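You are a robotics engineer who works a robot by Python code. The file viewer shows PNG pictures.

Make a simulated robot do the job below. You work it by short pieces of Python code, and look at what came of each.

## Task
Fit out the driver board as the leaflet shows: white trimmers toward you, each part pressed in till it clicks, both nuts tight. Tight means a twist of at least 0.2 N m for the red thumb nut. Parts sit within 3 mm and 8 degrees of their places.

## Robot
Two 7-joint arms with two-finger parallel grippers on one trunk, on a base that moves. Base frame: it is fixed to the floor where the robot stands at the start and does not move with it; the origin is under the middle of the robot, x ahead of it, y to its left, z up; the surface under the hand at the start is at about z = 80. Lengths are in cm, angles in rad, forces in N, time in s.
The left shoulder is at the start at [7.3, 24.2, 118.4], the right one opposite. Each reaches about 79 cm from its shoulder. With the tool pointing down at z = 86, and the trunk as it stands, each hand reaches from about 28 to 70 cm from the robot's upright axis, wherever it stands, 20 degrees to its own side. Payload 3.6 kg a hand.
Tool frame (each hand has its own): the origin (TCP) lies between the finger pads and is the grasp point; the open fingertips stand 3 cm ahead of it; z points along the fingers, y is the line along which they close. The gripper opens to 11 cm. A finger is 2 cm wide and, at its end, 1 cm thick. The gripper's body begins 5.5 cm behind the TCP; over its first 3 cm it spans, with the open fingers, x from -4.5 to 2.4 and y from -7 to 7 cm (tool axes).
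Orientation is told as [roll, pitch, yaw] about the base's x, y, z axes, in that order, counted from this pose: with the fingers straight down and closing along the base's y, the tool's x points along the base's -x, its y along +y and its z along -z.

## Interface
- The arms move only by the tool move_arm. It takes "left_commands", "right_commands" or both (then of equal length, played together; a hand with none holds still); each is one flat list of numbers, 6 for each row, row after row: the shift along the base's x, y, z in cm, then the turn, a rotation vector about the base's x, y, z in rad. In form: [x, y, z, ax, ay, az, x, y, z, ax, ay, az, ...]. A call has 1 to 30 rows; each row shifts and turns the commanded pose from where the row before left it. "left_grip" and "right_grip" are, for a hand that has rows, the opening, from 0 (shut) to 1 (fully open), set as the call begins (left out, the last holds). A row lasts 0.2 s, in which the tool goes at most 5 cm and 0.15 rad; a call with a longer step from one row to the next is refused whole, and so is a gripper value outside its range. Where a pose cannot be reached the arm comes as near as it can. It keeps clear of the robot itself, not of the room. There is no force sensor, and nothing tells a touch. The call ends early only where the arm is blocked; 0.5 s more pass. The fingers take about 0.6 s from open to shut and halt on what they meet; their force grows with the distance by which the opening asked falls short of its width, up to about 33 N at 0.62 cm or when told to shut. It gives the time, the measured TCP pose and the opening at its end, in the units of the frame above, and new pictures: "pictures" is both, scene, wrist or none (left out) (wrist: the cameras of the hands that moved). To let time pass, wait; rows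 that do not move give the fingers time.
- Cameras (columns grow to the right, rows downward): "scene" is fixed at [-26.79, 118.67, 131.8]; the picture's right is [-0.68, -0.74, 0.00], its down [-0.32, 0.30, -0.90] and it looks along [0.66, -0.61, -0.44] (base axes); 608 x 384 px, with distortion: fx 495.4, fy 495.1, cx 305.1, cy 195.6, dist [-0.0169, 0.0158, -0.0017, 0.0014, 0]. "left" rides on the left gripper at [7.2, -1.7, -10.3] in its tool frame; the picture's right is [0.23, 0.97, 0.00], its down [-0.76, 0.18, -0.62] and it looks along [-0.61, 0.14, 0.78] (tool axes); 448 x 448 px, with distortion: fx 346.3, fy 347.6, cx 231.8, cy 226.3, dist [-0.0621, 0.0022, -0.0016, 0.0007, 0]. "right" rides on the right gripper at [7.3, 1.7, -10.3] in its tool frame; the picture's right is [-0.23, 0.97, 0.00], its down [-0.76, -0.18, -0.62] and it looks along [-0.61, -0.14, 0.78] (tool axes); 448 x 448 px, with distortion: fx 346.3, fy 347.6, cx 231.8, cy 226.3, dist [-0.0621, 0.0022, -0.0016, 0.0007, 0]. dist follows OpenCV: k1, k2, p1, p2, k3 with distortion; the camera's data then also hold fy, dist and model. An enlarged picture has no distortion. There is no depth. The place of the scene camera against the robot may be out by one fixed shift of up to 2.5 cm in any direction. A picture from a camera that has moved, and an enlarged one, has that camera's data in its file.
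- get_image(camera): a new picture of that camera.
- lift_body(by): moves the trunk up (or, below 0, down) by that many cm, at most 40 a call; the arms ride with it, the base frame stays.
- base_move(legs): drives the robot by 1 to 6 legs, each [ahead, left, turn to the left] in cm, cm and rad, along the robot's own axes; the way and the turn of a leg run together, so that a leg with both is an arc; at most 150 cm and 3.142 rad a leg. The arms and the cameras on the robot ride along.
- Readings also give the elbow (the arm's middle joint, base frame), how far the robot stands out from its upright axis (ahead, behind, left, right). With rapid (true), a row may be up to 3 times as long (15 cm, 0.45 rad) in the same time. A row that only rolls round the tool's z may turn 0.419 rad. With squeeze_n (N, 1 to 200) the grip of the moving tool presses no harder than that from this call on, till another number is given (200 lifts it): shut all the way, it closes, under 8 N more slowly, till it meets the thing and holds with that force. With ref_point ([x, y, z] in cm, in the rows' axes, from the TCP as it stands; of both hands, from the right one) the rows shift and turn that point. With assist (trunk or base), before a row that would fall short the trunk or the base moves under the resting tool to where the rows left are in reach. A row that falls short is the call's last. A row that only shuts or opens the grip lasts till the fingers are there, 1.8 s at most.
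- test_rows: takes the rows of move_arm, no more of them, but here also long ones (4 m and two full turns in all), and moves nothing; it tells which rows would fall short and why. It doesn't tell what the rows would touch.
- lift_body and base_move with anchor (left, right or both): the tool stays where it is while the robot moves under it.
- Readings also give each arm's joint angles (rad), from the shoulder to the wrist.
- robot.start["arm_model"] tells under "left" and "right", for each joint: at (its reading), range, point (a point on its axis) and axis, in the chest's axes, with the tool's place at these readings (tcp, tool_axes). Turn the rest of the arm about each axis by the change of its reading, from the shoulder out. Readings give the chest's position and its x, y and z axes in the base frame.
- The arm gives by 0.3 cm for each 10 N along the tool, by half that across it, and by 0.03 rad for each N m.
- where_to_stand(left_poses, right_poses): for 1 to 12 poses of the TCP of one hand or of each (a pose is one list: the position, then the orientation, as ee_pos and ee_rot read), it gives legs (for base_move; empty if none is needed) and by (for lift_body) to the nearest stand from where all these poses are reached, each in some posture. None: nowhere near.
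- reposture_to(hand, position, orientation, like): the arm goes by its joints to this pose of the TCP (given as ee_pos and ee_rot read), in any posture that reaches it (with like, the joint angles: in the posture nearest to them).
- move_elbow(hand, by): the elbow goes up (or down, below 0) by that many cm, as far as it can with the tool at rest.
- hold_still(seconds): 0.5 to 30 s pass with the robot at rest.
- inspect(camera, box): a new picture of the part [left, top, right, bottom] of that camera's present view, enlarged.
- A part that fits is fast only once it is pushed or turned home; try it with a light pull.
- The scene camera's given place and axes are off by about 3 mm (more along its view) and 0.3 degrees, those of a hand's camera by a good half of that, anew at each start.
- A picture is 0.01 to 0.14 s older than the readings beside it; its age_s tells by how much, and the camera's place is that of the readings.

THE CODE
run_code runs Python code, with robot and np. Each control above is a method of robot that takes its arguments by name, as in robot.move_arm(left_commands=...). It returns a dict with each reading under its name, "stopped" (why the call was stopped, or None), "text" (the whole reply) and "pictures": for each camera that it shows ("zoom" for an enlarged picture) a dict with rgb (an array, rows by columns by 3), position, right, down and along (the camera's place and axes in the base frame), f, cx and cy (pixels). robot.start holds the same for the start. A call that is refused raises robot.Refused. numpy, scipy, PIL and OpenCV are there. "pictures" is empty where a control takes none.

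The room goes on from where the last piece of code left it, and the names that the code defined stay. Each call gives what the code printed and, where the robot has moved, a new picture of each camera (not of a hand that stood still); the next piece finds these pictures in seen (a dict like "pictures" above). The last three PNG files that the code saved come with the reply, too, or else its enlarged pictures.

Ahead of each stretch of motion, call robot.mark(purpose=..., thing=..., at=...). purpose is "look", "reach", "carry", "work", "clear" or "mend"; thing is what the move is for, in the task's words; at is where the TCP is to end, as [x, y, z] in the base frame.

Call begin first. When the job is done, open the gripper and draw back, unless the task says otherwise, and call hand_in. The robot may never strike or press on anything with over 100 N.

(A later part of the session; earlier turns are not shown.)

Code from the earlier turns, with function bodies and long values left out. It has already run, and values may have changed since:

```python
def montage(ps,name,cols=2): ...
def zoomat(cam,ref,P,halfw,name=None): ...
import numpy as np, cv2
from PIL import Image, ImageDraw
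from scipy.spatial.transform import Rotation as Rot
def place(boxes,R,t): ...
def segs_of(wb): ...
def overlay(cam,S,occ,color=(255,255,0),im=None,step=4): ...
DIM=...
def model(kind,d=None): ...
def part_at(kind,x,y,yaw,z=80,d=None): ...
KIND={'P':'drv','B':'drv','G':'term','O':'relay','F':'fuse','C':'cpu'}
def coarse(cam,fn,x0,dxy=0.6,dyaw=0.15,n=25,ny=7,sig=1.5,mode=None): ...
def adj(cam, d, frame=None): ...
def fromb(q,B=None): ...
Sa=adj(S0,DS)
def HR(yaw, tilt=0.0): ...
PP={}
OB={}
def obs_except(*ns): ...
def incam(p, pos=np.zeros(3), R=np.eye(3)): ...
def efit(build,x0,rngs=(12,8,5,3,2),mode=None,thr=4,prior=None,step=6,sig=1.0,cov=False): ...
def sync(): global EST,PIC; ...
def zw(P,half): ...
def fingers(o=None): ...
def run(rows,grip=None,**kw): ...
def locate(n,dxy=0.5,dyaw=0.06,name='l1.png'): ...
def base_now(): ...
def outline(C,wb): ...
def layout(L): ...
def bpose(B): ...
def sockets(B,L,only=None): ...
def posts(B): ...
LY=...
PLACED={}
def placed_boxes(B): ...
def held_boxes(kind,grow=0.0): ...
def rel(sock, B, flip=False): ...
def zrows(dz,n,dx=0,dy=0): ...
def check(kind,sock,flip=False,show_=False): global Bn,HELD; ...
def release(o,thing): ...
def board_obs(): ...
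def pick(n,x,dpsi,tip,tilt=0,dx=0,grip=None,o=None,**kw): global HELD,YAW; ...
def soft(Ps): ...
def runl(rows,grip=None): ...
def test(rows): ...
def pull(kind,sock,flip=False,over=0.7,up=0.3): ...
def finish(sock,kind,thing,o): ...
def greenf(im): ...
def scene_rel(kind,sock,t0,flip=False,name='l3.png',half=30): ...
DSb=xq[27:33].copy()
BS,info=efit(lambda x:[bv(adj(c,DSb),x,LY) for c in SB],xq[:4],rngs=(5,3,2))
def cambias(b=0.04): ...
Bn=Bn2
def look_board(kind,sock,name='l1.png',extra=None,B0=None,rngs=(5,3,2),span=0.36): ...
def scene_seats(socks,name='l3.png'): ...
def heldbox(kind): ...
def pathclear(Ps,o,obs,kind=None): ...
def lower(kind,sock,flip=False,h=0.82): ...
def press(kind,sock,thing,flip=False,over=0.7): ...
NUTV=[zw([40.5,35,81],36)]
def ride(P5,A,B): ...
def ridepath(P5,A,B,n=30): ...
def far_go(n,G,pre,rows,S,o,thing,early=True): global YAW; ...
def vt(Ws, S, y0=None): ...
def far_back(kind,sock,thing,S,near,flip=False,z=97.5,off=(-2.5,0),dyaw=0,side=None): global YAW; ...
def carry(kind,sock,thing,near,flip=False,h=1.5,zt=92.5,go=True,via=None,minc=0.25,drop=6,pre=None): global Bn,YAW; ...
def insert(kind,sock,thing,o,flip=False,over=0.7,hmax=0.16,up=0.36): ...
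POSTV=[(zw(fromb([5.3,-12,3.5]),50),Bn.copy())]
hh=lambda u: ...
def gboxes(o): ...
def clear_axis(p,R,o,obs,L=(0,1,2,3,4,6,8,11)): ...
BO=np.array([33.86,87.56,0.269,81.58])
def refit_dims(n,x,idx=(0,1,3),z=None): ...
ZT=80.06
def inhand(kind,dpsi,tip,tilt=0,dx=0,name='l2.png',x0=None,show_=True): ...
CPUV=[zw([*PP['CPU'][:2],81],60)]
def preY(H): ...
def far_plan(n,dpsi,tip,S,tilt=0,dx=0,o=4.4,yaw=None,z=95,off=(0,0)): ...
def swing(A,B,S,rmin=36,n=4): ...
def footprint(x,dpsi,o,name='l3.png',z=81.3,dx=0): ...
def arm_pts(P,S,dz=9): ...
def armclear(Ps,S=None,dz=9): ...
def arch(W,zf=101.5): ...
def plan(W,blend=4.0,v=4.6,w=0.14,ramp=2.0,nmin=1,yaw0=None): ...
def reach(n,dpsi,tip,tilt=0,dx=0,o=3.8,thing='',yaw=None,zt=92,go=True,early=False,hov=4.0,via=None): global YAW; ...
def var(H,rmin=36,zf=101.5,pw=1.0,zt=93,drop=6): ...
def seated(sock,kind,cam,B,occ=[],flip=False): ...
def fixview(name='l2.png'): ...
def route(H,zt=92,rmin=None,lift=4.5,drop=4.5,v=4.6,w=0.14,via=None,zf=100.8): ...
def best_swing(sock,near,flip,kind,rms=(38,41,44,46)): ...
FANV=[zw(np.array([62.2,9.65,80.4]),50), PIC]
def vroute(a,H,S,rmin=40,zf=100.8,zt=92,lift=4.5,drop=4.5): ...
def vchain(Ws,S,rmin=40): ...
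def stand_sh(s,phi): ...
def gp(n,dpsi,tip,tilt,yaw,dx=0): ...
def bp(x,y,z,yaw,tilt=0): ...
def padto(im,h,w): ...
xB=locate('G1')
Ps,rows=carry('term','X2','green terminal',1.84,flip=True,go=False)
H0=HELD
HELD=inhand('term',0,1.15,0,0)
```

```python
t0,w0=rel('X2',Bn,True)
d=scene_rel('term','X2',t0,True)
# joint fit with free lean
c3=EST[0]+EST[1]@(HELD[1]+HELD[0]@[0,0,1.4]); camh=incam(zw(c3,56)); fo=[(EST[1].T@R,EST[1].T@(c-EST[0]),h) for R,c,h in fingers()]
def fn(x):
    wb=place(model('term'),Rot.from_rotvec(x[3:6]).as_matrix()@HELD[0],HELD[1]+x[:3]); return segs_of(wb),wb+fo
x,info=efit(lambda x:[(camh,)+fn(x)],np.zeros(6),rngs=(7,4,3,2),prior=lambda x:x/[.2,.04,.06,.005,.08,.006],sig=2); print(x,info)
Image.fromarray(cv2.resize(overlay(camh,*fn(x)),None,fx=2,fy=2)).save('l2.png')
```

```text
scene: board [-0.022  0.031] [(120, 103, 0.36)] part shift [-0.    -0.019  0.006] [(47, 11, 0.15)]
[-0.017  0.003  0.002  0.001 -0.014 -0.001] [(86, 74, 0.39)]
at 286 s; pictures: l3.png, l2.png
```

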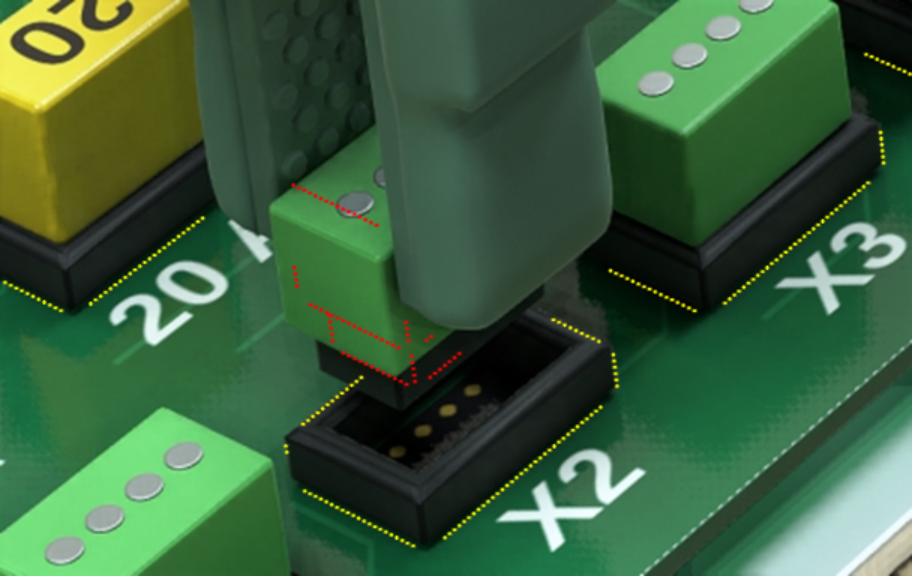

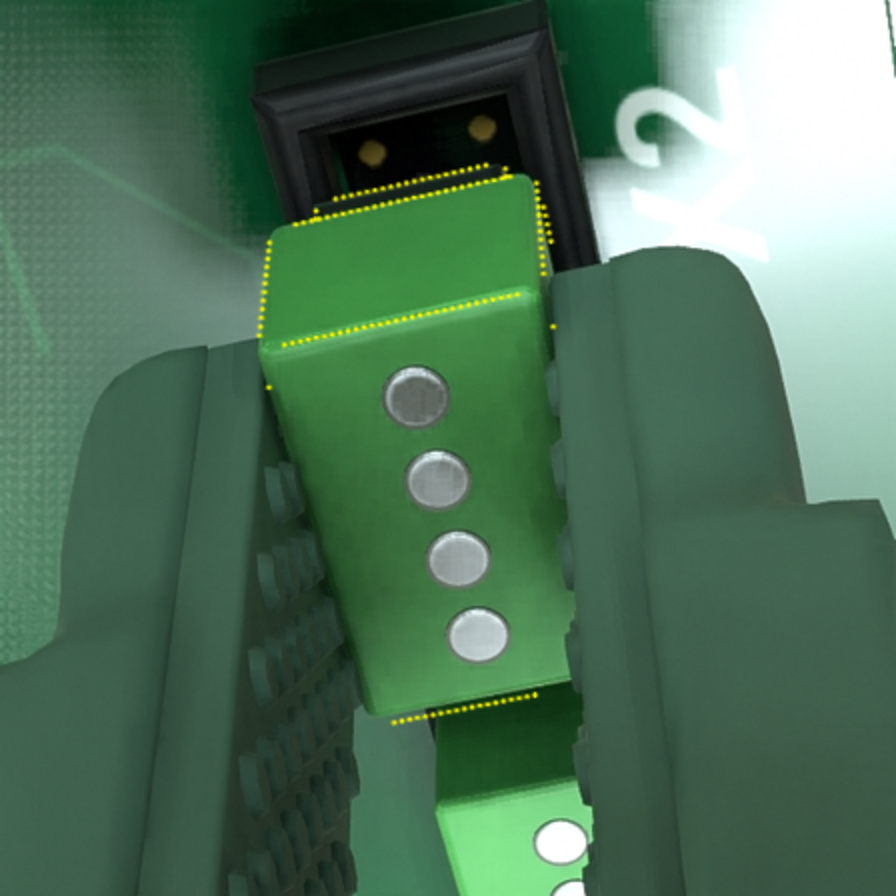

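```python
def joint(kind,sock,flip,half=30,name='l3.png',starts=(0,0.15,0.3),rot=0.01):
    global HELD
    t0,_=rel(sock,Bn,flip)
    v=layout(LY)[sock]; cam=adj(zoomat('scene',Sa,fromb([v[0],v[1],1+t0[2]/2]),half),DSb)
    occ=[(R,c,h+.25) for R,c,h in fingers()+held_boxes(kind)]
    def bld(x):
        B=[BS[0]+x[0],BS[1]+x[1],BS[2],BS[3]]; wb=sockets(B,LY); return [(cam,outline(cam['position'],wb),wb+posts(B)+occ+[(R,c,h+.1) for R,c,h in placed_boxes(B)],greenf)]
    x,info=efit(bld,[0,0],rngs=(5,3,2)); B=np.array([BS[0]+x[0],BS[1]+x[1],BS[2],BS[3]]); Rb,tb=bpose(B); Rn,tn=bpose(Bn)
    Rt=Rb@Rn.T@EST[1]; pt=tb+Rb@Rn.T@(EST[0]-tn)   # the tool in the scene camera's world
    c3=EST[0]+EST[1]@(HELD[1]+HELD[0]@[0,0,1.4]); camh=incam(zw(c3,56 if kind!='cpu' else 100)); fo=[(EST[1].T@R,EST[1].T@(c-EST[0]),h) for R,c,h in fingers()]
    fs=[(Rt@R,pt+Rt@c,h) for R,c,h in fo]
    def pose(x): return Rot.from_rotvec(x[3:6]).as_matrix()@HELD[0],HELD[1]+x[:3]
    def fn(x):
        R,t=pose(x); wb=place(model(kind),R,t); ws=place(model(kind),Rt@R,pt+Rt@t)
        return [(camh,segs_of(wb),wb+fo),(cam,segs_of(ws),ws+fs+sockets(B,LY)+posts(B)+placed_boxes(B))]
    ray_=HELD[1]-camh['position']; ray_/=np.linalg.norm(ray_); best=None
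    for s in starts:
        x,info=efit(fn,[*(s*ray_),0,0,0],rngs=(6,4,3,2),prior=lambda x:x/[.3,.1,.3,.005,rot,.006],sig=2); sc=sum(i[1]/i[0]/(i[2]+.3) for i in info); print(s,x,info)
        if best is None or sc>best[0]: best=(sc,x)
    x=best[1]; a,b=[overlay(*v_) for v_ in fn(x)]; Image.fromarray(np.hstack([a,cv2.resize(b,(int(608*448/384),448))])).save(name)
    HELD=pose(x); print('rel',rel(sock,Bn,flip))
joint('term','X2',True)
```

```text
0 [-0.028 -0.002  0.043  0.001 -0.009 -0.002] [(84, 71, 0.47), (58, 9, 0.36)]
0.15 [-0.072 -0.024  0.159  0.001 -0.006 -0.   ] [(84, 84, 0.5), (68, 18, 0.37)]
0.3 [-0.12  -0.04   0.255  0.    -0.004  0.002] [(85, 85, 0.42), (80, 57, 0.54)]
rel (array([0.016, 0.057, 1.307]), array([ 0.005, -0.003, -0.005]))
at 286 s; pictures: l3.png
```

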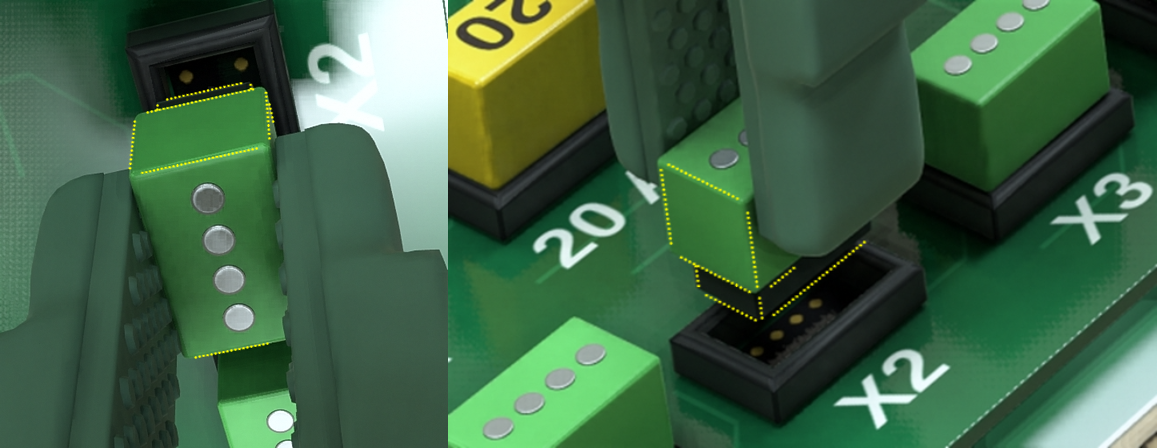

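```python
t,w=press('term','X2','green terminal',True,0.7)
joint('term','X2',True,starts=(-0.15,0,0.1))
```

```text
correction [ 0.01  -0.076 -0.457  0.005 -0.005]
t 288.0 pose [25.92  91.903 86.085  1.848 -0.002] miss [-0.039  0.059  0.779] [0.002 0.002 0.005] open 1.36 stop None 
   q [1.566, 0.045, -1.386, 1.665, 2.101, -2.201, 1.072] elbow [39.0, 66.49, 100.29]
in hand [ 0.007  0.001 -0.01   0.    -0.    -0.   ] [(85, 83, 0.41)]
board d [ 0.02  -0.014  0.002  0.024] [0.    0.002] sd [0.008 0.01  0.001 0.025] [(30, 22, 0.4), (130, 130, 0.32), (31, 27, 0.06)]
rel [-0.026  0.012  0.046] [ 0.003 -0.001  0.004]
-0.15 [ 0.028  0.008 -0.056  0.    -0.001 -0.   ] [(84, 80, 0.3), (48, 10, 0.8)]
0 [-0.004 -0.002  0.006 -0.    -0.    -0.   ] [(85, 83, 0.49), (49, 43, 0.49)]
0.1 [-0.035 -0.009  0.067  0.    -0.001 -0.003] [(85, 83, 0.68), (49, 47, 0.31)]
rel (array([-0.018,  0.047, -0.021]), array([ 0.004, -0.001,  0.007]))
at 288 s; pictures: scene, right, l1.png, l3.png
```

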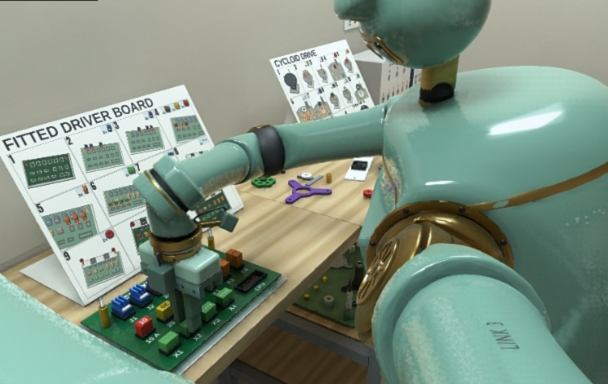

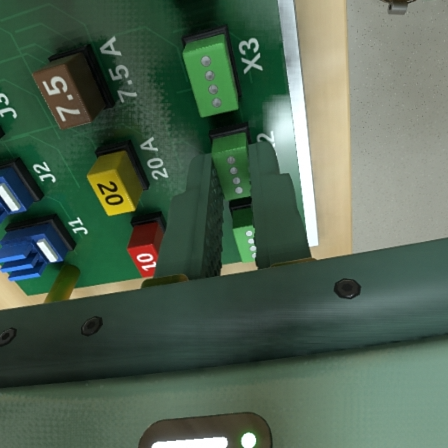

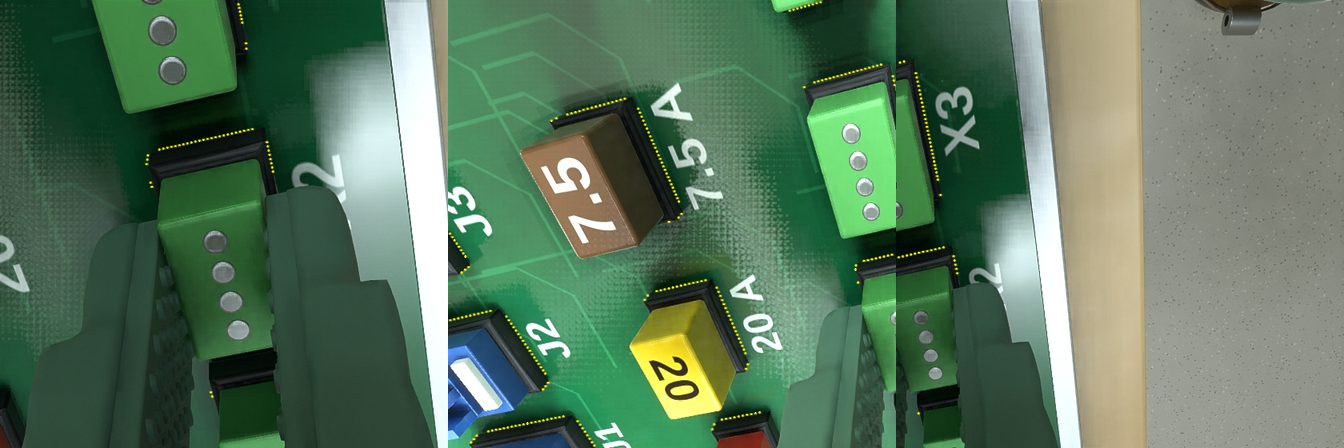

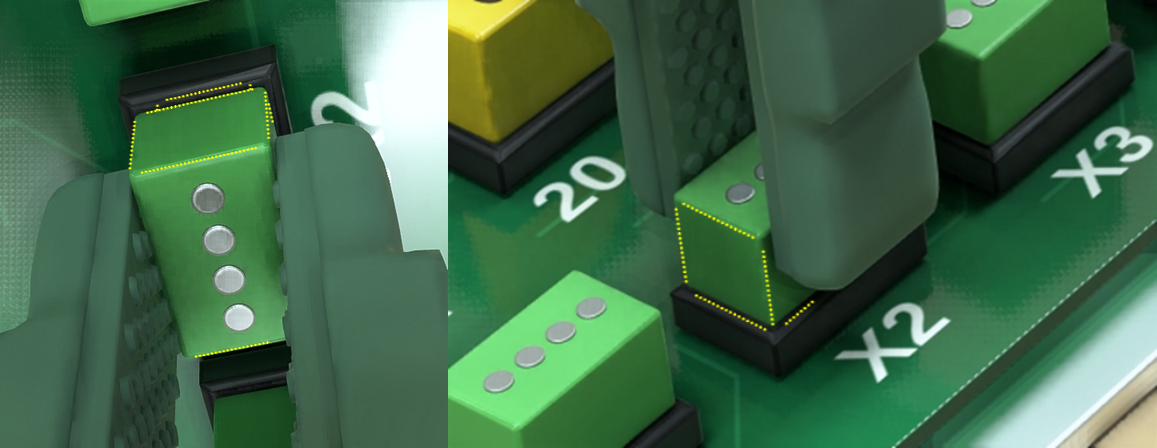

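```python
h0=rel('X2',Bn,True)[0][2]
t,w=pull('term','X2',True,0.7,0.36)
if t[2]<h0+0.09: finish('X2','term','green terminal',2.5)
else: print('came up')
```

```text
t 288.9 pose [26.042 91.888 86.103  1.845 -0.006] miss [ 0.122 -0.015 -1.042] [-0.006  0.004 -0.002] open 1.36 stop None 
   q [1.576, 0.047, -1.389, 1.669, 2.112, -2.197, 1.075] elbow [38.86, 66.64, 100.51]
in hand [ 0.009  0.002 -0.012  0.     0.    -0.   ] [(84, 82, 0.49)]
board d [ 0.116 -0.066  0.     0.018] [-0.     0.002] sd [0.008 0.01  0.001 0.026] [(31, 21, 0.88), (130, 130, 0.31), (31, 27, 0.08)]
rel [-0.019  0.037  0.016] [0.    0.004 0.007]
t 289.5 pose [25.971 91.894 86.449  1.845 -0.006] miss [-0.07   0.006  0.346] [ 0.     0.001 -0.   ] open 2.48 stop None 
   q [1.58, 0.045, -1.388, 1.663, 2.117, -2.199, 1.073] elbow [38.98, 66.62, 100.79]
board d [ 0.001 -0.072  0.001  0.075] [-0.     0.002] sd [0.007 0.01  0.001 0.023] [(47, 47, 0.35), (124, 124, 0.38), (42, 38, 0.1)]
seated X2 [-0.001  0.     0.089 -0.    -0.002 -0.003] [(157, 146, 0.68)] hand [0.027 0.041 0.302]
at 290 s; pictures: scene, right, l1.png
```

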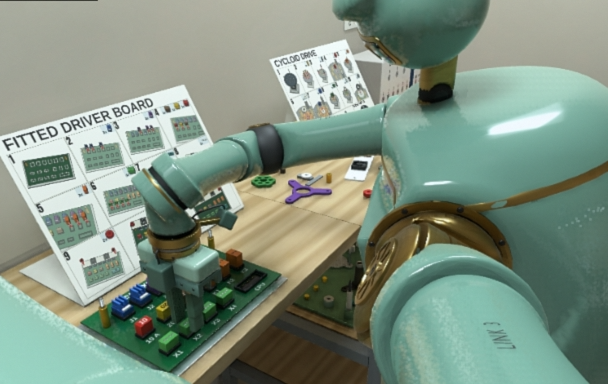

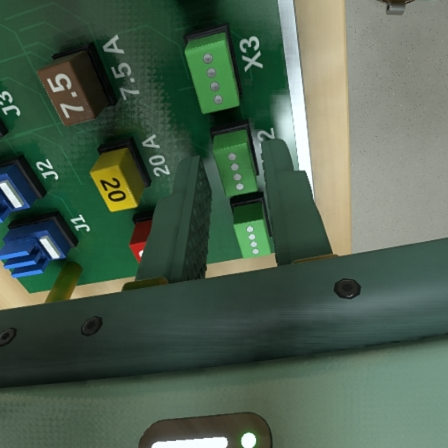

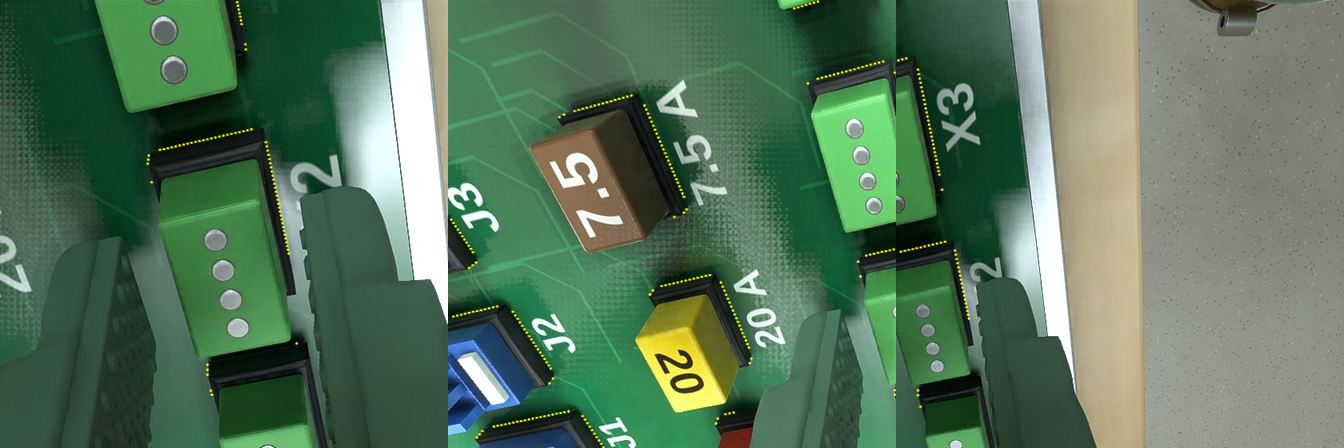

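```python
for dp,yw in ((0,2.68),(np.pi,-0.46)):
  for tl in (-0.12,-0.06,0,0.06):
    G=gp('CPU',dp,0.88,tl,yw); print(round(dp,1),tl,G,clear_axis(G[:3],HR(*G[3:]),3.4,obs_except('CPU')),vchain([G],base_now())[0][:60])
RMIN=40
Ps,rows=reach('CPU',0,0.88,-0.12,0,3.4,'teal CPU',yaw=2.68,go=False)
print(Ps[-8:])
```

```text
0 -0.12 [70.031 41.6   83.918  2.682 -0.12 ] [('black0', (1.92, 3, 0)), ('leaf2', (2.62, 6, 1)), ('wall', (6.41, 6, 0))] every row is in reach
0 -0.06 [70.192 41.52  83.935  2.682 -0.06 ] [('leaf2', (1.98, 6, 3)), ('black0', (2.1, 3, 0)), ('wall', (5.81, 6, 0))] every row is in reach
0 0 [70.353 41.441 83.94   2.682  0.   ] [('leaf2', (1.19, 6, 6)), ('black0', (2.27, 3, 0)), ('wall', (5.23, 6, 0))] every row is in reach
0 0.06 [70.515 41.361 83.935  2.682  0.06 ] [('leaf2', (0.2, 6, 11)), ('black0', (2.38, 2, 0)), ('wall', (4.04, 6, 11))] every row is in reach
3.1 -0.12 [70.675 41.281 83.918 -0.459 -0.12 ] [('black0', (2.39, 0, 0)), ('leaf2', (3.18, 4, 0)), ('wall', (3.96, 7, 11))] every row is in reach
3.1 -0.06 [70.515 41.361 83.935 -0.459 -0.06 ] [('black0', (2.38, 0, 0)), ('leaf2', (3.77, 4, 0)), ('wall', (5.45, 4, 11))] every row is in reach
3.1 0 [70.353 41.441 83.94  -0.459  0.   ] [('black0', (2.27, 1, 0)), ('leaf2', (4.24, 4, 0)), ('wall', (6.58, 4, 0))] every row is in reach
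3.1 0.06 [70.192 41.52  83.935 -0.459  0.06 ] [('black0', (2.1, 1, 0)), ('leaf2', (4.58, 4, 0)), ('wall', (6.98, 4, 0))] every row is in reach
arm links (9.0, 18)
[70.031 41.6   83.918  2.682 -0.12 ] 20 every row is in reach path (1.39, 'placed', 2, 0.0) grasp [('black0', (1.92, 3)), ('leaf2', (2.23, 6)), ('wall', (6.41, 6))] links (8.1, 0)
[[58.451 54.819 96.755  2.464 -0.09 ]
 [61.399 51.454 97.027  2.52  -0.098]
 [64.338 48.099 96.702  2.575 -0.105]
 [67.146 44.893 95.341  2.628 -0.113]
 [69.466 42.245 92.696  2.672 -0.119]
 [70.03  41.601 89.487  2.682 -0.12 ]
 [70.031 41.6   88.389  2.682 -0.12 ]
 [70.031 41.6   87.918  2.682 -0.12 ]]
at 290 s; pictures: scene
```

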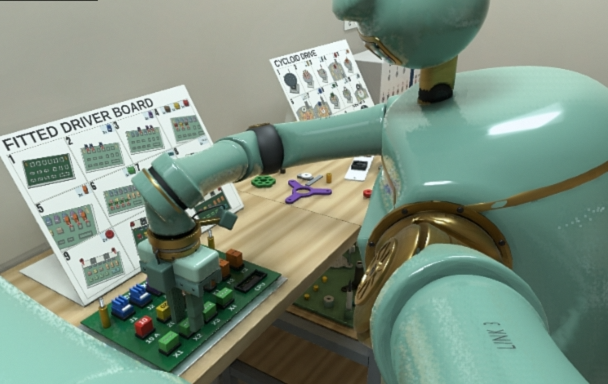

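```python
print(pathclear(Ps,3.4,{k:OB[k] for k in ('leaf2','wall','strut','black0','leaf1')}))
_loc=locate
def locate0(n,*a,**k): return None
locate=locate0
try: reach('CPU',0,0.88,-0.12,0,3.4,'teal CPU',yaw=2.68,early=True)
finally: locate=_loc
p=zw(np.array([70.35,41.44,81.2]),75)
S,wb=part_at('cpu',*PP['CPU'],ZT)
montage([overlay(p,S,wb+fingers()),PIC['rgb']],'l1.png')
```

```text
(2.24, 'leaf2', 6, 17.0)
arm links (9.0, 18)
[70.031 41.6   83.918  2.682 -0.12 ] 20 every row is in reach path (1.61, 'placed', 2, 0.0) grasp [('black0', (1.92, 3)), ('leaf2', (2.23, 6)), ('wall', (6.41, 6))] links (8.1, 0)
t 294.0 pose [70.03  41.548 87.809  2.677 -0.122] miss [-0.001 -0.052 -0.109] [ 0.002 -0.003 -0.005] open 3.39 stop None 
   q [1.218, 1.079, -0.559, 1.103, 1.775, -2.175, -1.548] elbow [40.49, 34.14, 100.52]
at 294 s; pictures: scene, right, l1.png
```

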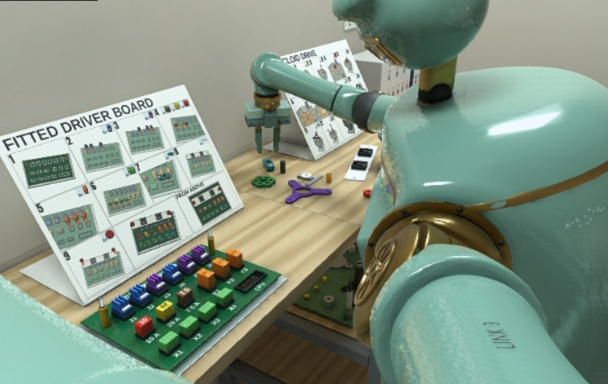

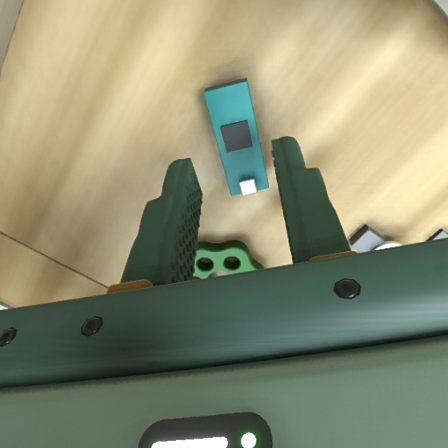

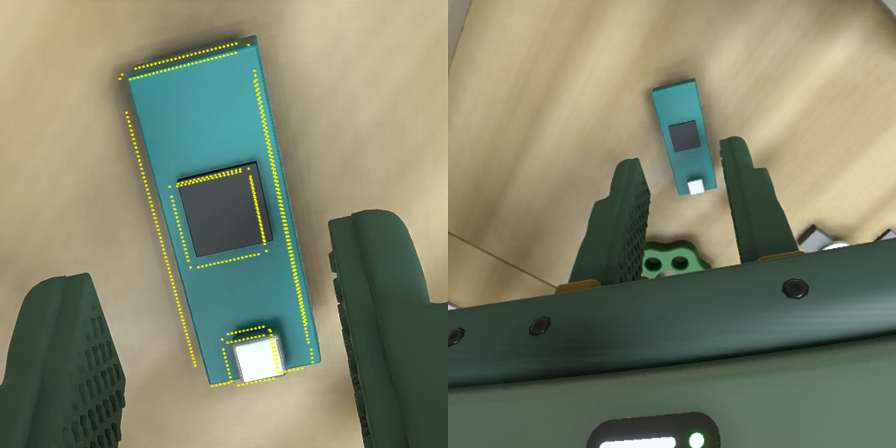

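```python
camh=zw(np.array([70.35,41.44,81.2]),72); cams=adj(zoomat('scene',Sa,[70.35,41.44,81.0],20),DSb); fo=fingers()
d0=np.array(DIM['cpu']); 
x1=coarse(camh,lambda x:part_at('cpu',*x[:3],ZT),PP['CPU'],dxy=0.5,dyaw=0.05); print(x1)
x1=np.array(x1[0] if isinstance(x1,tuple) else x1)[:3]
x2=coarse(cams,lambda x:part_at('cpu',*x[:3],ZT),x1,dxy=1.2,dyaw=0.01,ny=3); print(x2)
x2=np.array(x2[0] if isinstance(x2,tuple) else x2)[:3]
def fn(y):
    d=y[5:]; S,wb=part_at('cpu',*y[:3],ZT,d); S2,wb2=part_at('cpu',y[3],y[4],y[2],ZT,d)
    return [(camh,S,wb+fo),(cams,S2,wb2)]
sg=np.array([.15,.1,.02,.06,.1,.1,.15,.08,.15,.15,.15,.1,.2,.1])
y,info=efit(fn,[*x1,*x2[:2],*d0],rngs=(8,6,4,3,2),prior=lambda y:(y[5:]-d0)/sg,sig=1.5)
print(y[:5],'\n',d0,'\n',y[5:],info)
a,b=[overlay(*v) for v in fn(y)]
Image.fromarray(cv2.resize(np.hstack([a,cv2.resize(b,(709,448))]),None,fx=1.5,fy=1.5)).save('l1.png')
```

```text
(array([70.312, 41.274,  2.682]), np.float64(3.646407849588962))
(array([70.312, 41.274,  2.682]), np.float64(3.3467595481862933))
[70.332 41.266  2.683 70.288 41.32 ] 
 [ 5.759  2.185  0.655  1.549  5.362  1.787 -0.298  1.688  1.49   1.39   2.334  1.936  0.894  0.894] 
 [ 5.739  2.174  0.64   1.621  5.372  1.752 -0.392  1.767  1.382  1.401  2.356  1.981  0.853  0.765] [(298, 295, 0.35), (243, 234, 0.31)]
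at 294 s; pictures: l1.png
```

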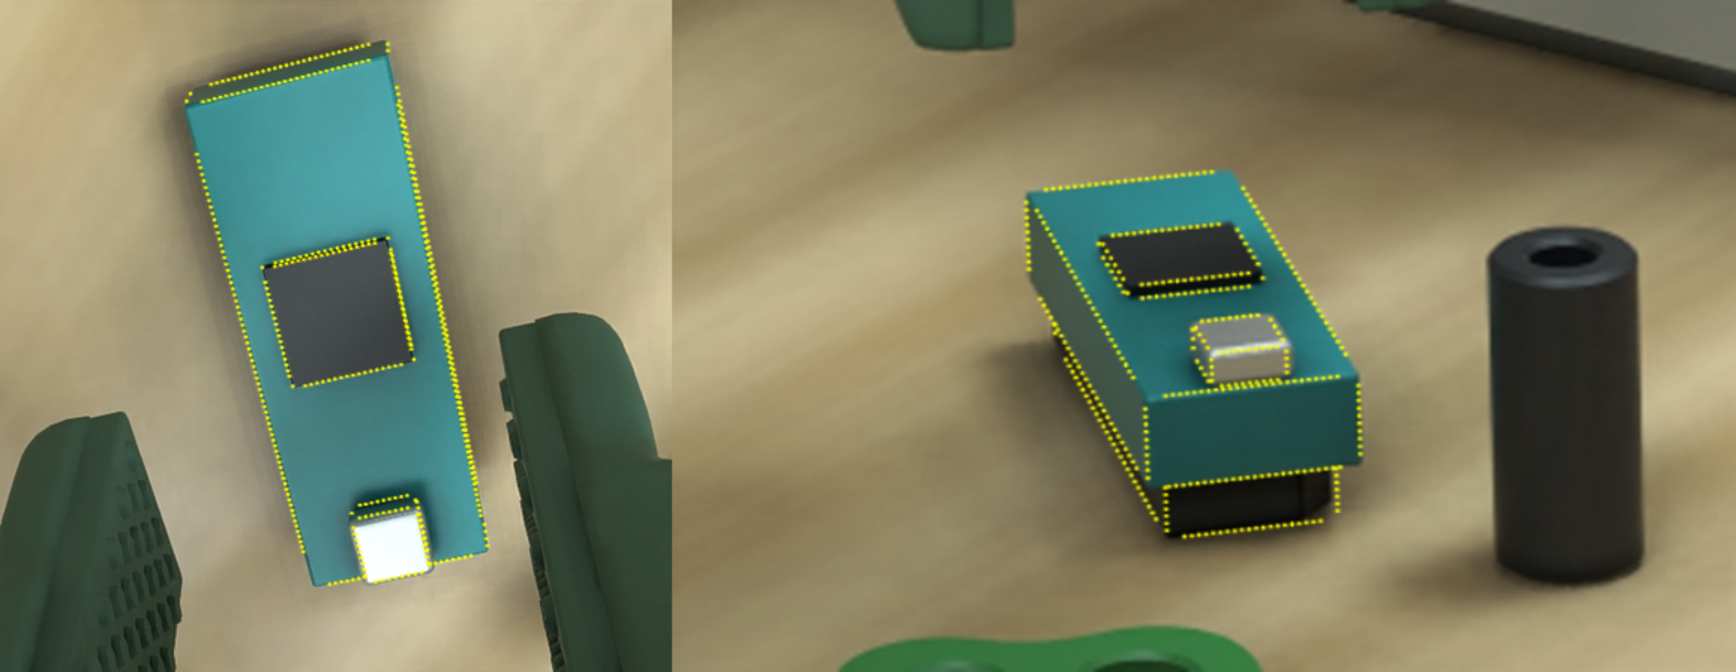

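```python
DIM['cpu']=list(y[5:]); xB=np.array([*y[:3],ZT]); PP['CPU']=xB[:3].copy()
print(KIND)
pick('CPU',xB,0,0.8,-0.12,0)
Ps,rows=carry('cpu','CPU','teal CPU',1.84,flip=False,go=False)
print(pathclear(Ps,2.1,{k:OB[k] for k in ('leaf2','wall','strut','black0','leaf1','posts')},'cpu'))
```

```text
{'P': 'drv', 'B': 'drv', 'G': 'term', 'O': 'relay', 'F': 'fuse', 'C': 'cpu', 'N': 'nut'}
4 (1.98, 'black0', 3, 3.0) every row is in reach
t 295.2 pose [70.045 41.521 83.912  2.685 -0.123] miss [0.035 0.096 0.073] [ 0.002 -0.005  0.001] open 3.39 stop None 
   q [1.127, 1.066, -0.546, 1.089, 1.698, -2.039, -1.63] elbow [39.96, 34.06, 99.23]
t 295.7 pose [69.935 41.465 83.831  2.685 -0.122] miss [-0.111 -0.056 -0.081] [-0.001  0.001 -0.   ] open 2.09 stop None 
   q [1.124, 1.068, -0.546, 1.091, 1.698, -2.037, -1.632] elbow [39.96, 34.06, 99.23]
in hand [ 0.067  0.013 -0.012  0.    -0.     0.002] [(179, 169, 0.19)]
opening 2.09
arm links (8.4, 0)
[29.751 78.052 86.839  1.842 -0.12 ] 19 every row is in reach (1.3, 'black0', 9, 1.0) [('placed', (1.28, 1)), ('posts', (7.19, 4)), ('leaf1', (17.68, 4))]
(1.3, 'black0', 9, 0.0)
at 296 s; pictures: scene, right, l2.png
```

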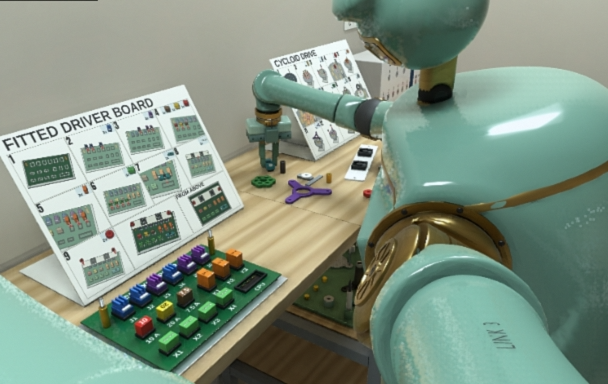

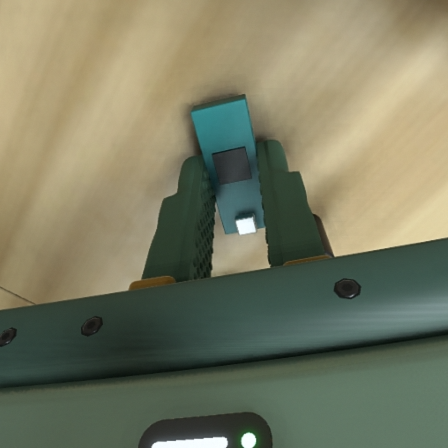

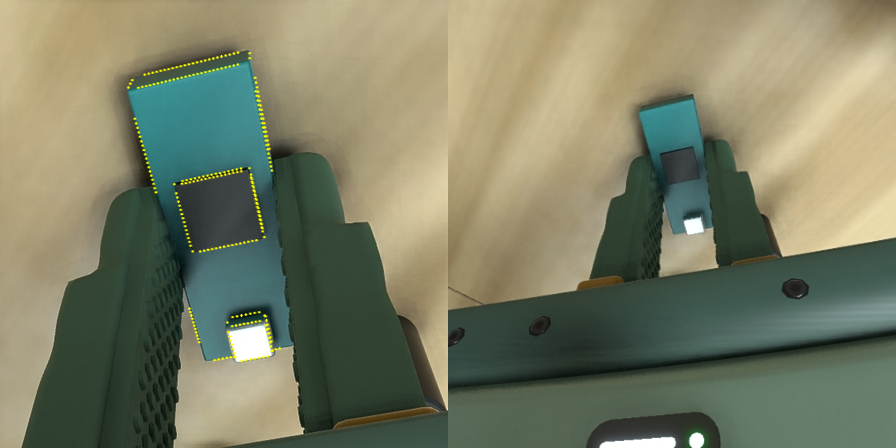

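```python
Hc0=HELD
t,w=carry('cpu','CPU','teal CPU',1.84,flip=False)
print(HELD[1]-Hc0[1])
joint('cpu','CPU',False,half=36,starts=(-0.1,0,0.15,0.3),rot=0.03)
```

```text
arm links (8.4, 0)
[29.751 78.052 86.839  1.842 -0.12 ] 19 every row is in reach (1.3, 'black0', 9, 1.0) [('placed', (1.28, 1)), ('posts', (7.19, 4)), ('leaf1', (17.68, 4))]
t 300.0 pose [29.808 78.1   87.005  1.841 -0.112] miss [0.057 0.049 0.167] [ 0.008  0.003 -0.001] open 2.09 stop None 
   q [1.758, 0.445, -1.567, 2.11, 2.248, -2.077, 1.1] elbow [44.82, 55.64, 106.17]
in hand [-0.004  0.002 -0.009 -0.    -0.     0.001] [(178, 169, 0.21)]
board d [-0.028 -0.054 -0.001  0.1  ] [-0.001 -0.   ] sd [0.017 0.008 0.002 0.033] [(53, 53, 0.1), (95, 87, 0.26), (22, 22, 0.08)]
rel [0.113 0.106 1.562] [ 0.01  0.   -0.  ]
[-0.004  0.002 -0.009]
-0.1 [ 0.016  0.002 -0.021 -0.001  0.004  0.001] [(178, 172, 0.2), (140, 79, 0.41)]
0 [-0.048 -0.013  0.046 -0.001 -0.012  0.004] [(177, 169, 0.44), (142, 111, 1.11)]
0.15 [-0.021 -0.011  0.053 -0.     0.002  0.003] [(177, 169, 0.35), (142, 106, 1.1)]
0.3 [-0.066 -0.044  0.293  0.001  0.017  0.001] [(174, 153, 0.64), (147, 59, 0.82)]
rel (array([0.111, 0.093, 1.584]), array([ 0.006,  0.001, -0.002]))
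at 300 s; pictures: scene, right, l2.png, l1.png, l3.png
```

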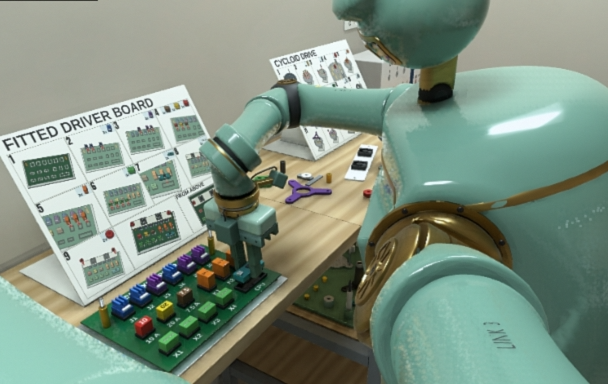

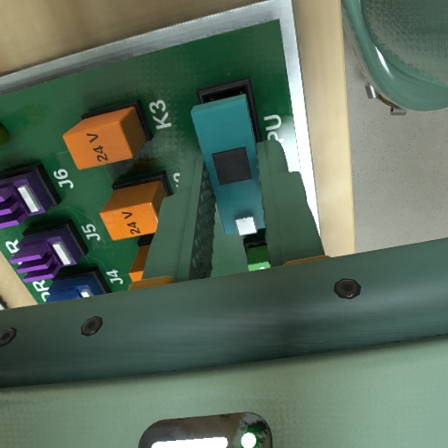

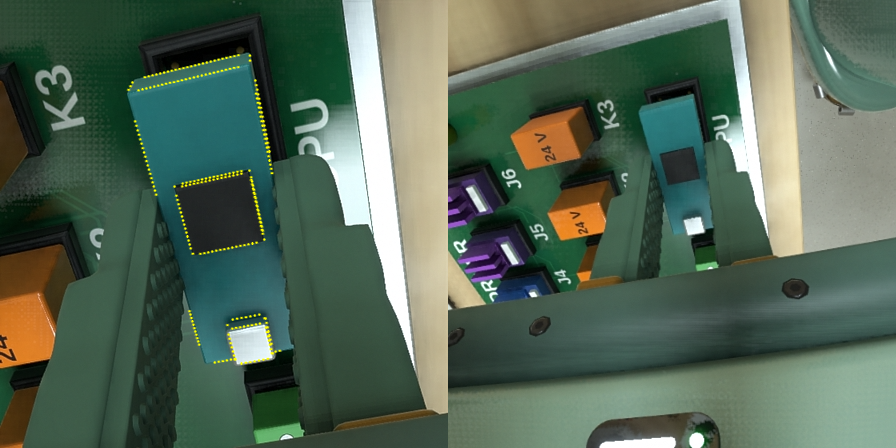

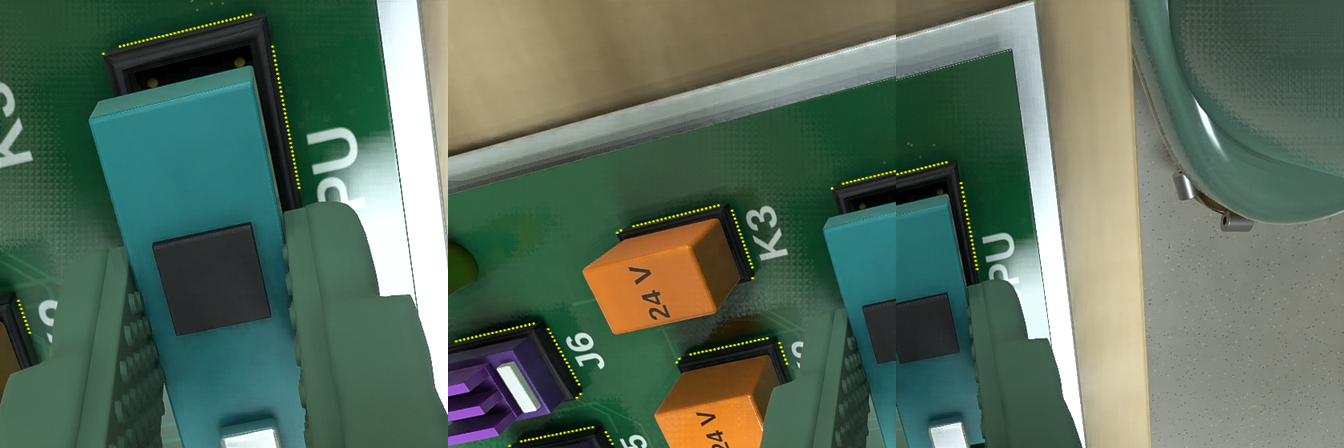

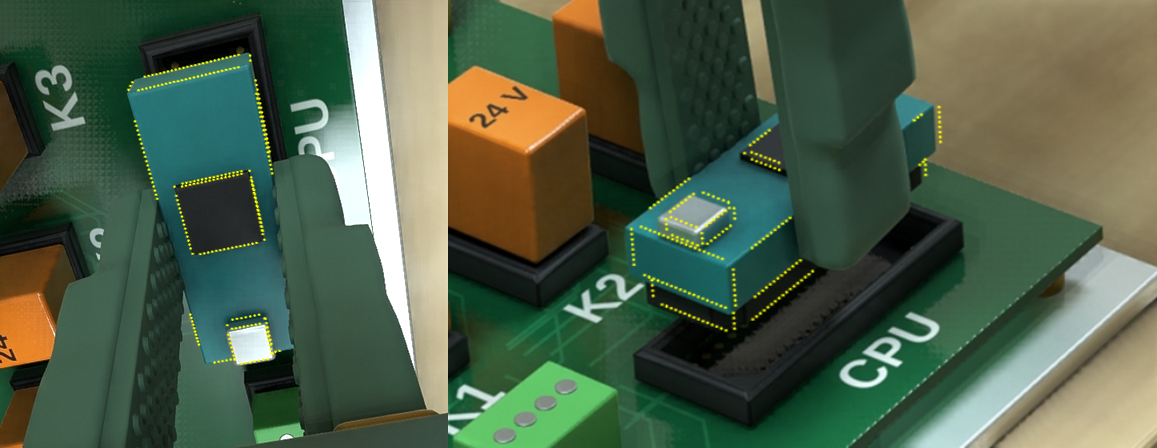

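```python
Rb,_=bpose(Bn); HELD=(HELD[0],HELD[1]+EST[1].T@Rb@np.array([0.04,0.025,0]))
t,w=press('cpu','CPU','teal CPU',False,0.7)
joint('cpu','CPU',False,half=36,starts=(-0.1,0,0.1),rot=0.03)
```

```text
correction [-0.111 -0.173 -0.736  0.002 -0.006]
t 301.7 pose [29.708 77.933 85.417  1.84  -0.122] miss [0.011 0.006 0.698] [-0.003 -0.009 -0.002] open 2.09 stop None 
   q [1.726, 0.44, -1.592, 2.108, 2.197, -2.068, 1.098] elbow [44.69, 55.81, 104.89]
in hand [ 0.024  0.035  0.009  0.001 -0.     0.   ] [(180, 172, 0.3)]
board d [-0.091  0.209  0.001  0.013] [-0. -0.] sd [0.035 0.016 0.003 0.037] [(14, 14, 0.19), (67, 59, 0.36), (9, 9, 0.12)]
rel [-0.023 -0.336  0.088] [-0.005 -0.007 -0.005]
-0.1 [-0.     0.005 -0.004 -0.001 -0.001 -0.001] [(180, 171, 0.2), (111, 45, 0.5)]
0 [-0.     0.005 -0.004 -0.001 -0.001 -0.001] [(180, 171, 0.2), (111, 45, 0.5)]
0.1 [-0.001  0.005 -0.004 -0.001 -0.001 -0.001] [(180, 171, 0.21), (111, 45, 0.51)]
rel (array([-0.028, -0.335,  0.092]), array([-0.004, -0.006, -0.004]))
at 302 s; pictures: scene, right, l1.png, l3.png
```

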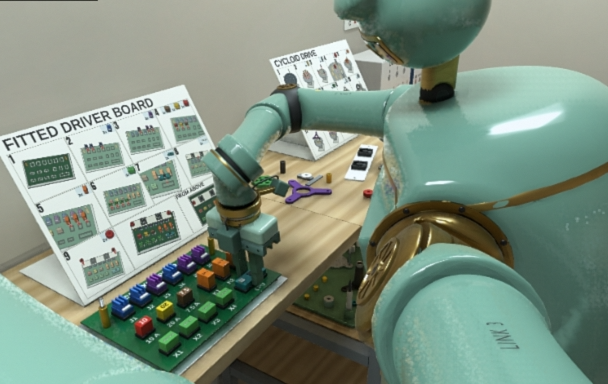

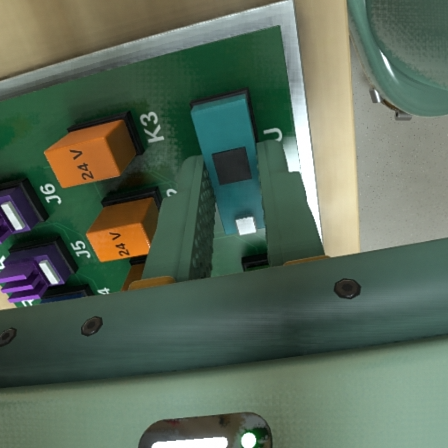

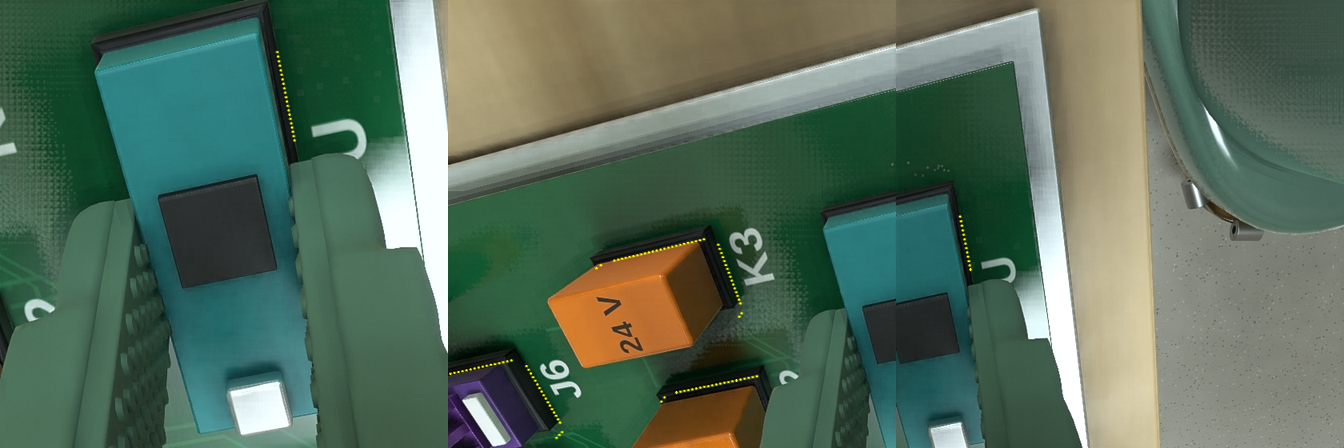

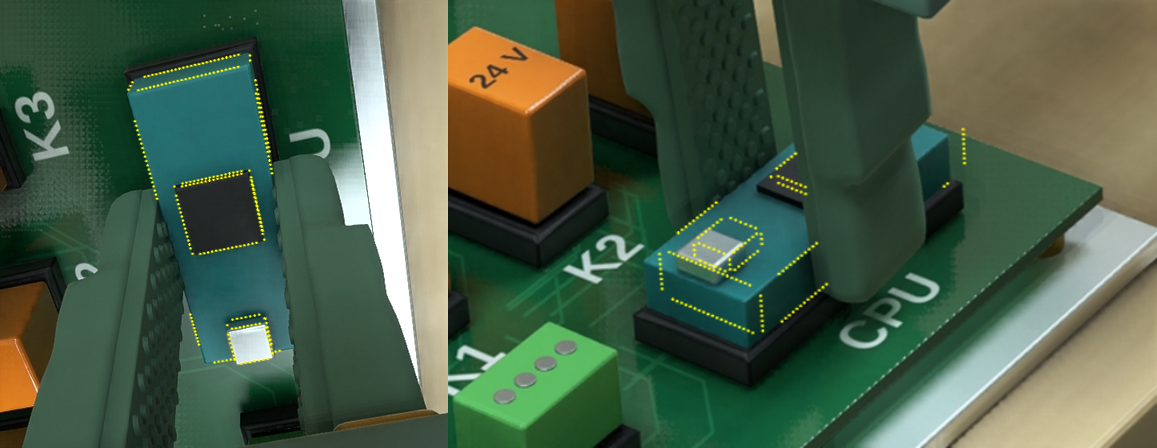

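```python
def scene_seat1(s,k,occ=(),half=36,name='l3.png'):
    v=layout(LY)[s]; cam=adj(zoomat('scene',Sa,fromb([v[0],v[1],1.2]),half),DSb)
    x,info,im=seated(s,k,cam,BS,posts(BS)+list(occ)); print(s,x[:3],x[3:],info); return x,im
sh=BS[[0,1,3]]-BO[[0,1,3]]; print(sh)
occ=[(R,c+sh,h+.15) for R,c,h in fingers()]
x0_,im0=scene_seat1('CPU','cpu',occ)
run(zrows(0.7+0.36,3))
occ=[(R,c+sh,h+.15) for R,c,h in fingers()]
x1_,im1=scene_seat1('CPU','cpu',occ)
montage([im0,im1],'l3.png')
H1=inhand('cpu',0,0,0,x0=HELD)
```

```text
[-0.097  0.055  0.133]
CPU [-0.    -0.     0.033] [-0. -0. -0.] [(103, 98, 0.51)]
t 302.5 pose [29.803 78.013 85.44   1.84  -0.121] miss [ 0.095  0.079 -1.038] [ 0.     0.002 -0.   ] open 2.09 stop None 
   q [1.733, 0.442, -1.593, 2.114, 2.203, -2.063, 1.1] elbow [44.56, 55.52, 104.73]
CPU [0.    0.    0.037] [-0.     0.    -0.001] [(102, 98, 0.56)]
in hand [-0.  0. -0. -0. -0. -0.] [(180, 172, 0.23)]
at 303 s; pictures: scene, l3.png, l2.png
```

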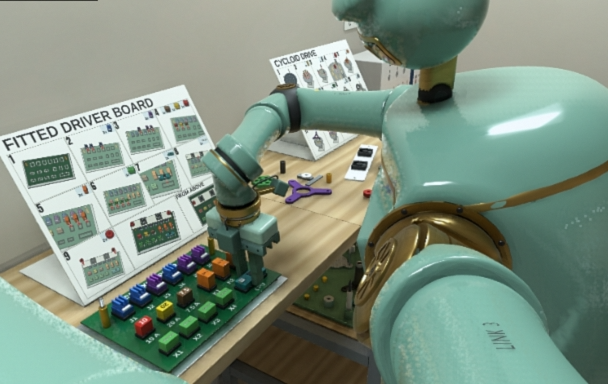

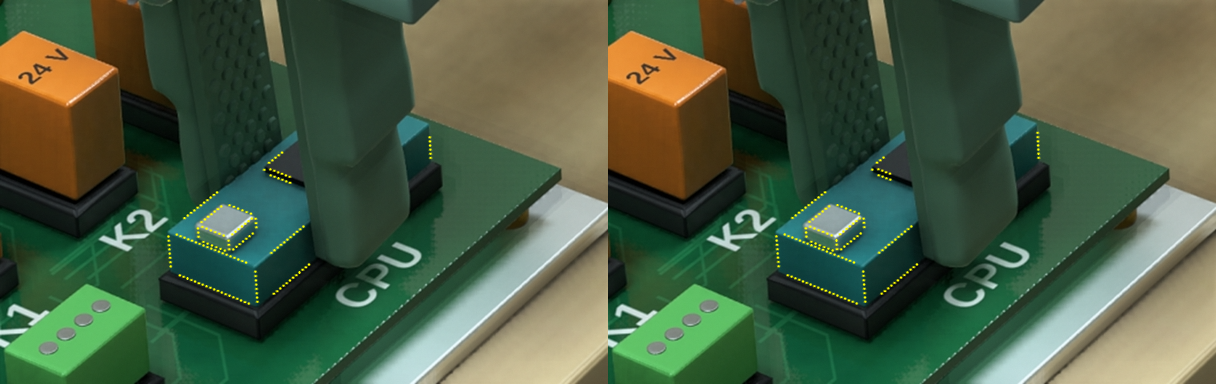

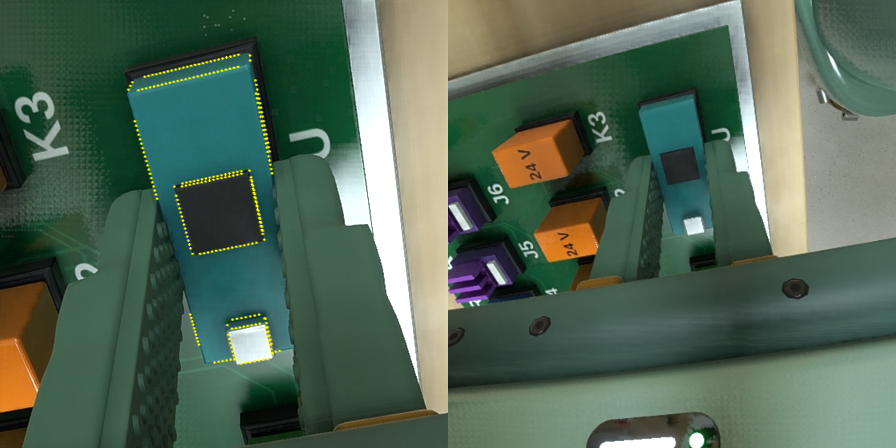

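```python
release(3.2,'teal CPU'); PLACED['CPU']='cpu'; board_obs()
FANS=adj(zoomat('scene',Sa,[55.9,19.75,80.5],36),DSb)
pl=adj(zoomat('scene',Sa,fromb([5.3,12,3]),32),DSb); pr_=adj(zoomat('scene',Sa,fromb([5.3,-12,3]),32),DSb)
Image.fromarray(cv2.resize(FANS['rgb'],None,fx=2,fy=2,interpolation=cv2.INTER_CUBIC)).save('l1.png')
montage([pl,pr_],'l2.png')
print(type(POSTV),type(NUTV),type(CPUV), len(POSTV),len(NUTV))
def ims(v): return [p['rgb'] for p in (v.values() if isinstance(v,dict) and 'rgb' not in v else [v] if isinstance(v,dict) else v)]
L_=ims(POSTV)+ims(NUTV)+[FANV[0]['rgb']]; print([i.shape for i in L_])
montage([padto(i,448,608) for i in L_],'l3.png',3)
```

```text
t 303.3 pose [29.643 77.927 85.616  1.84  -0.126] miss [-0.16  -0.086  0.177] [-0.007  0.008 -0.   ] open 3.19 stop None 
   q [1.737, 0.442, -1.592, 2.107, 2.215, -2.065, 1.094] elbow [44.63, 55.8, 105.15]
<class 'list'> <class 'list'> <class 'list'> 2 2
Traceback (most recent call last):
  File "code141", line 8, in <module>
    L_=ims(POSTV)+ims(NUTV)+[FANV[0]['rgb']]; print([i.shape for i in L_])
       ~~~^^^^^^^
  File "code141", line 7, in ims
    def ims(v): return [p['rgb'] for p in (v.values() if isinstance(v,dict) and 'rgb' not in v else [v] if isinstance(v,dict) else v)]
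                        ~^^^^^^^
TypeError: tuple indices must be integers or slices, not str
at 303 s; pictures: scene, right, l1.png, l2.png
```

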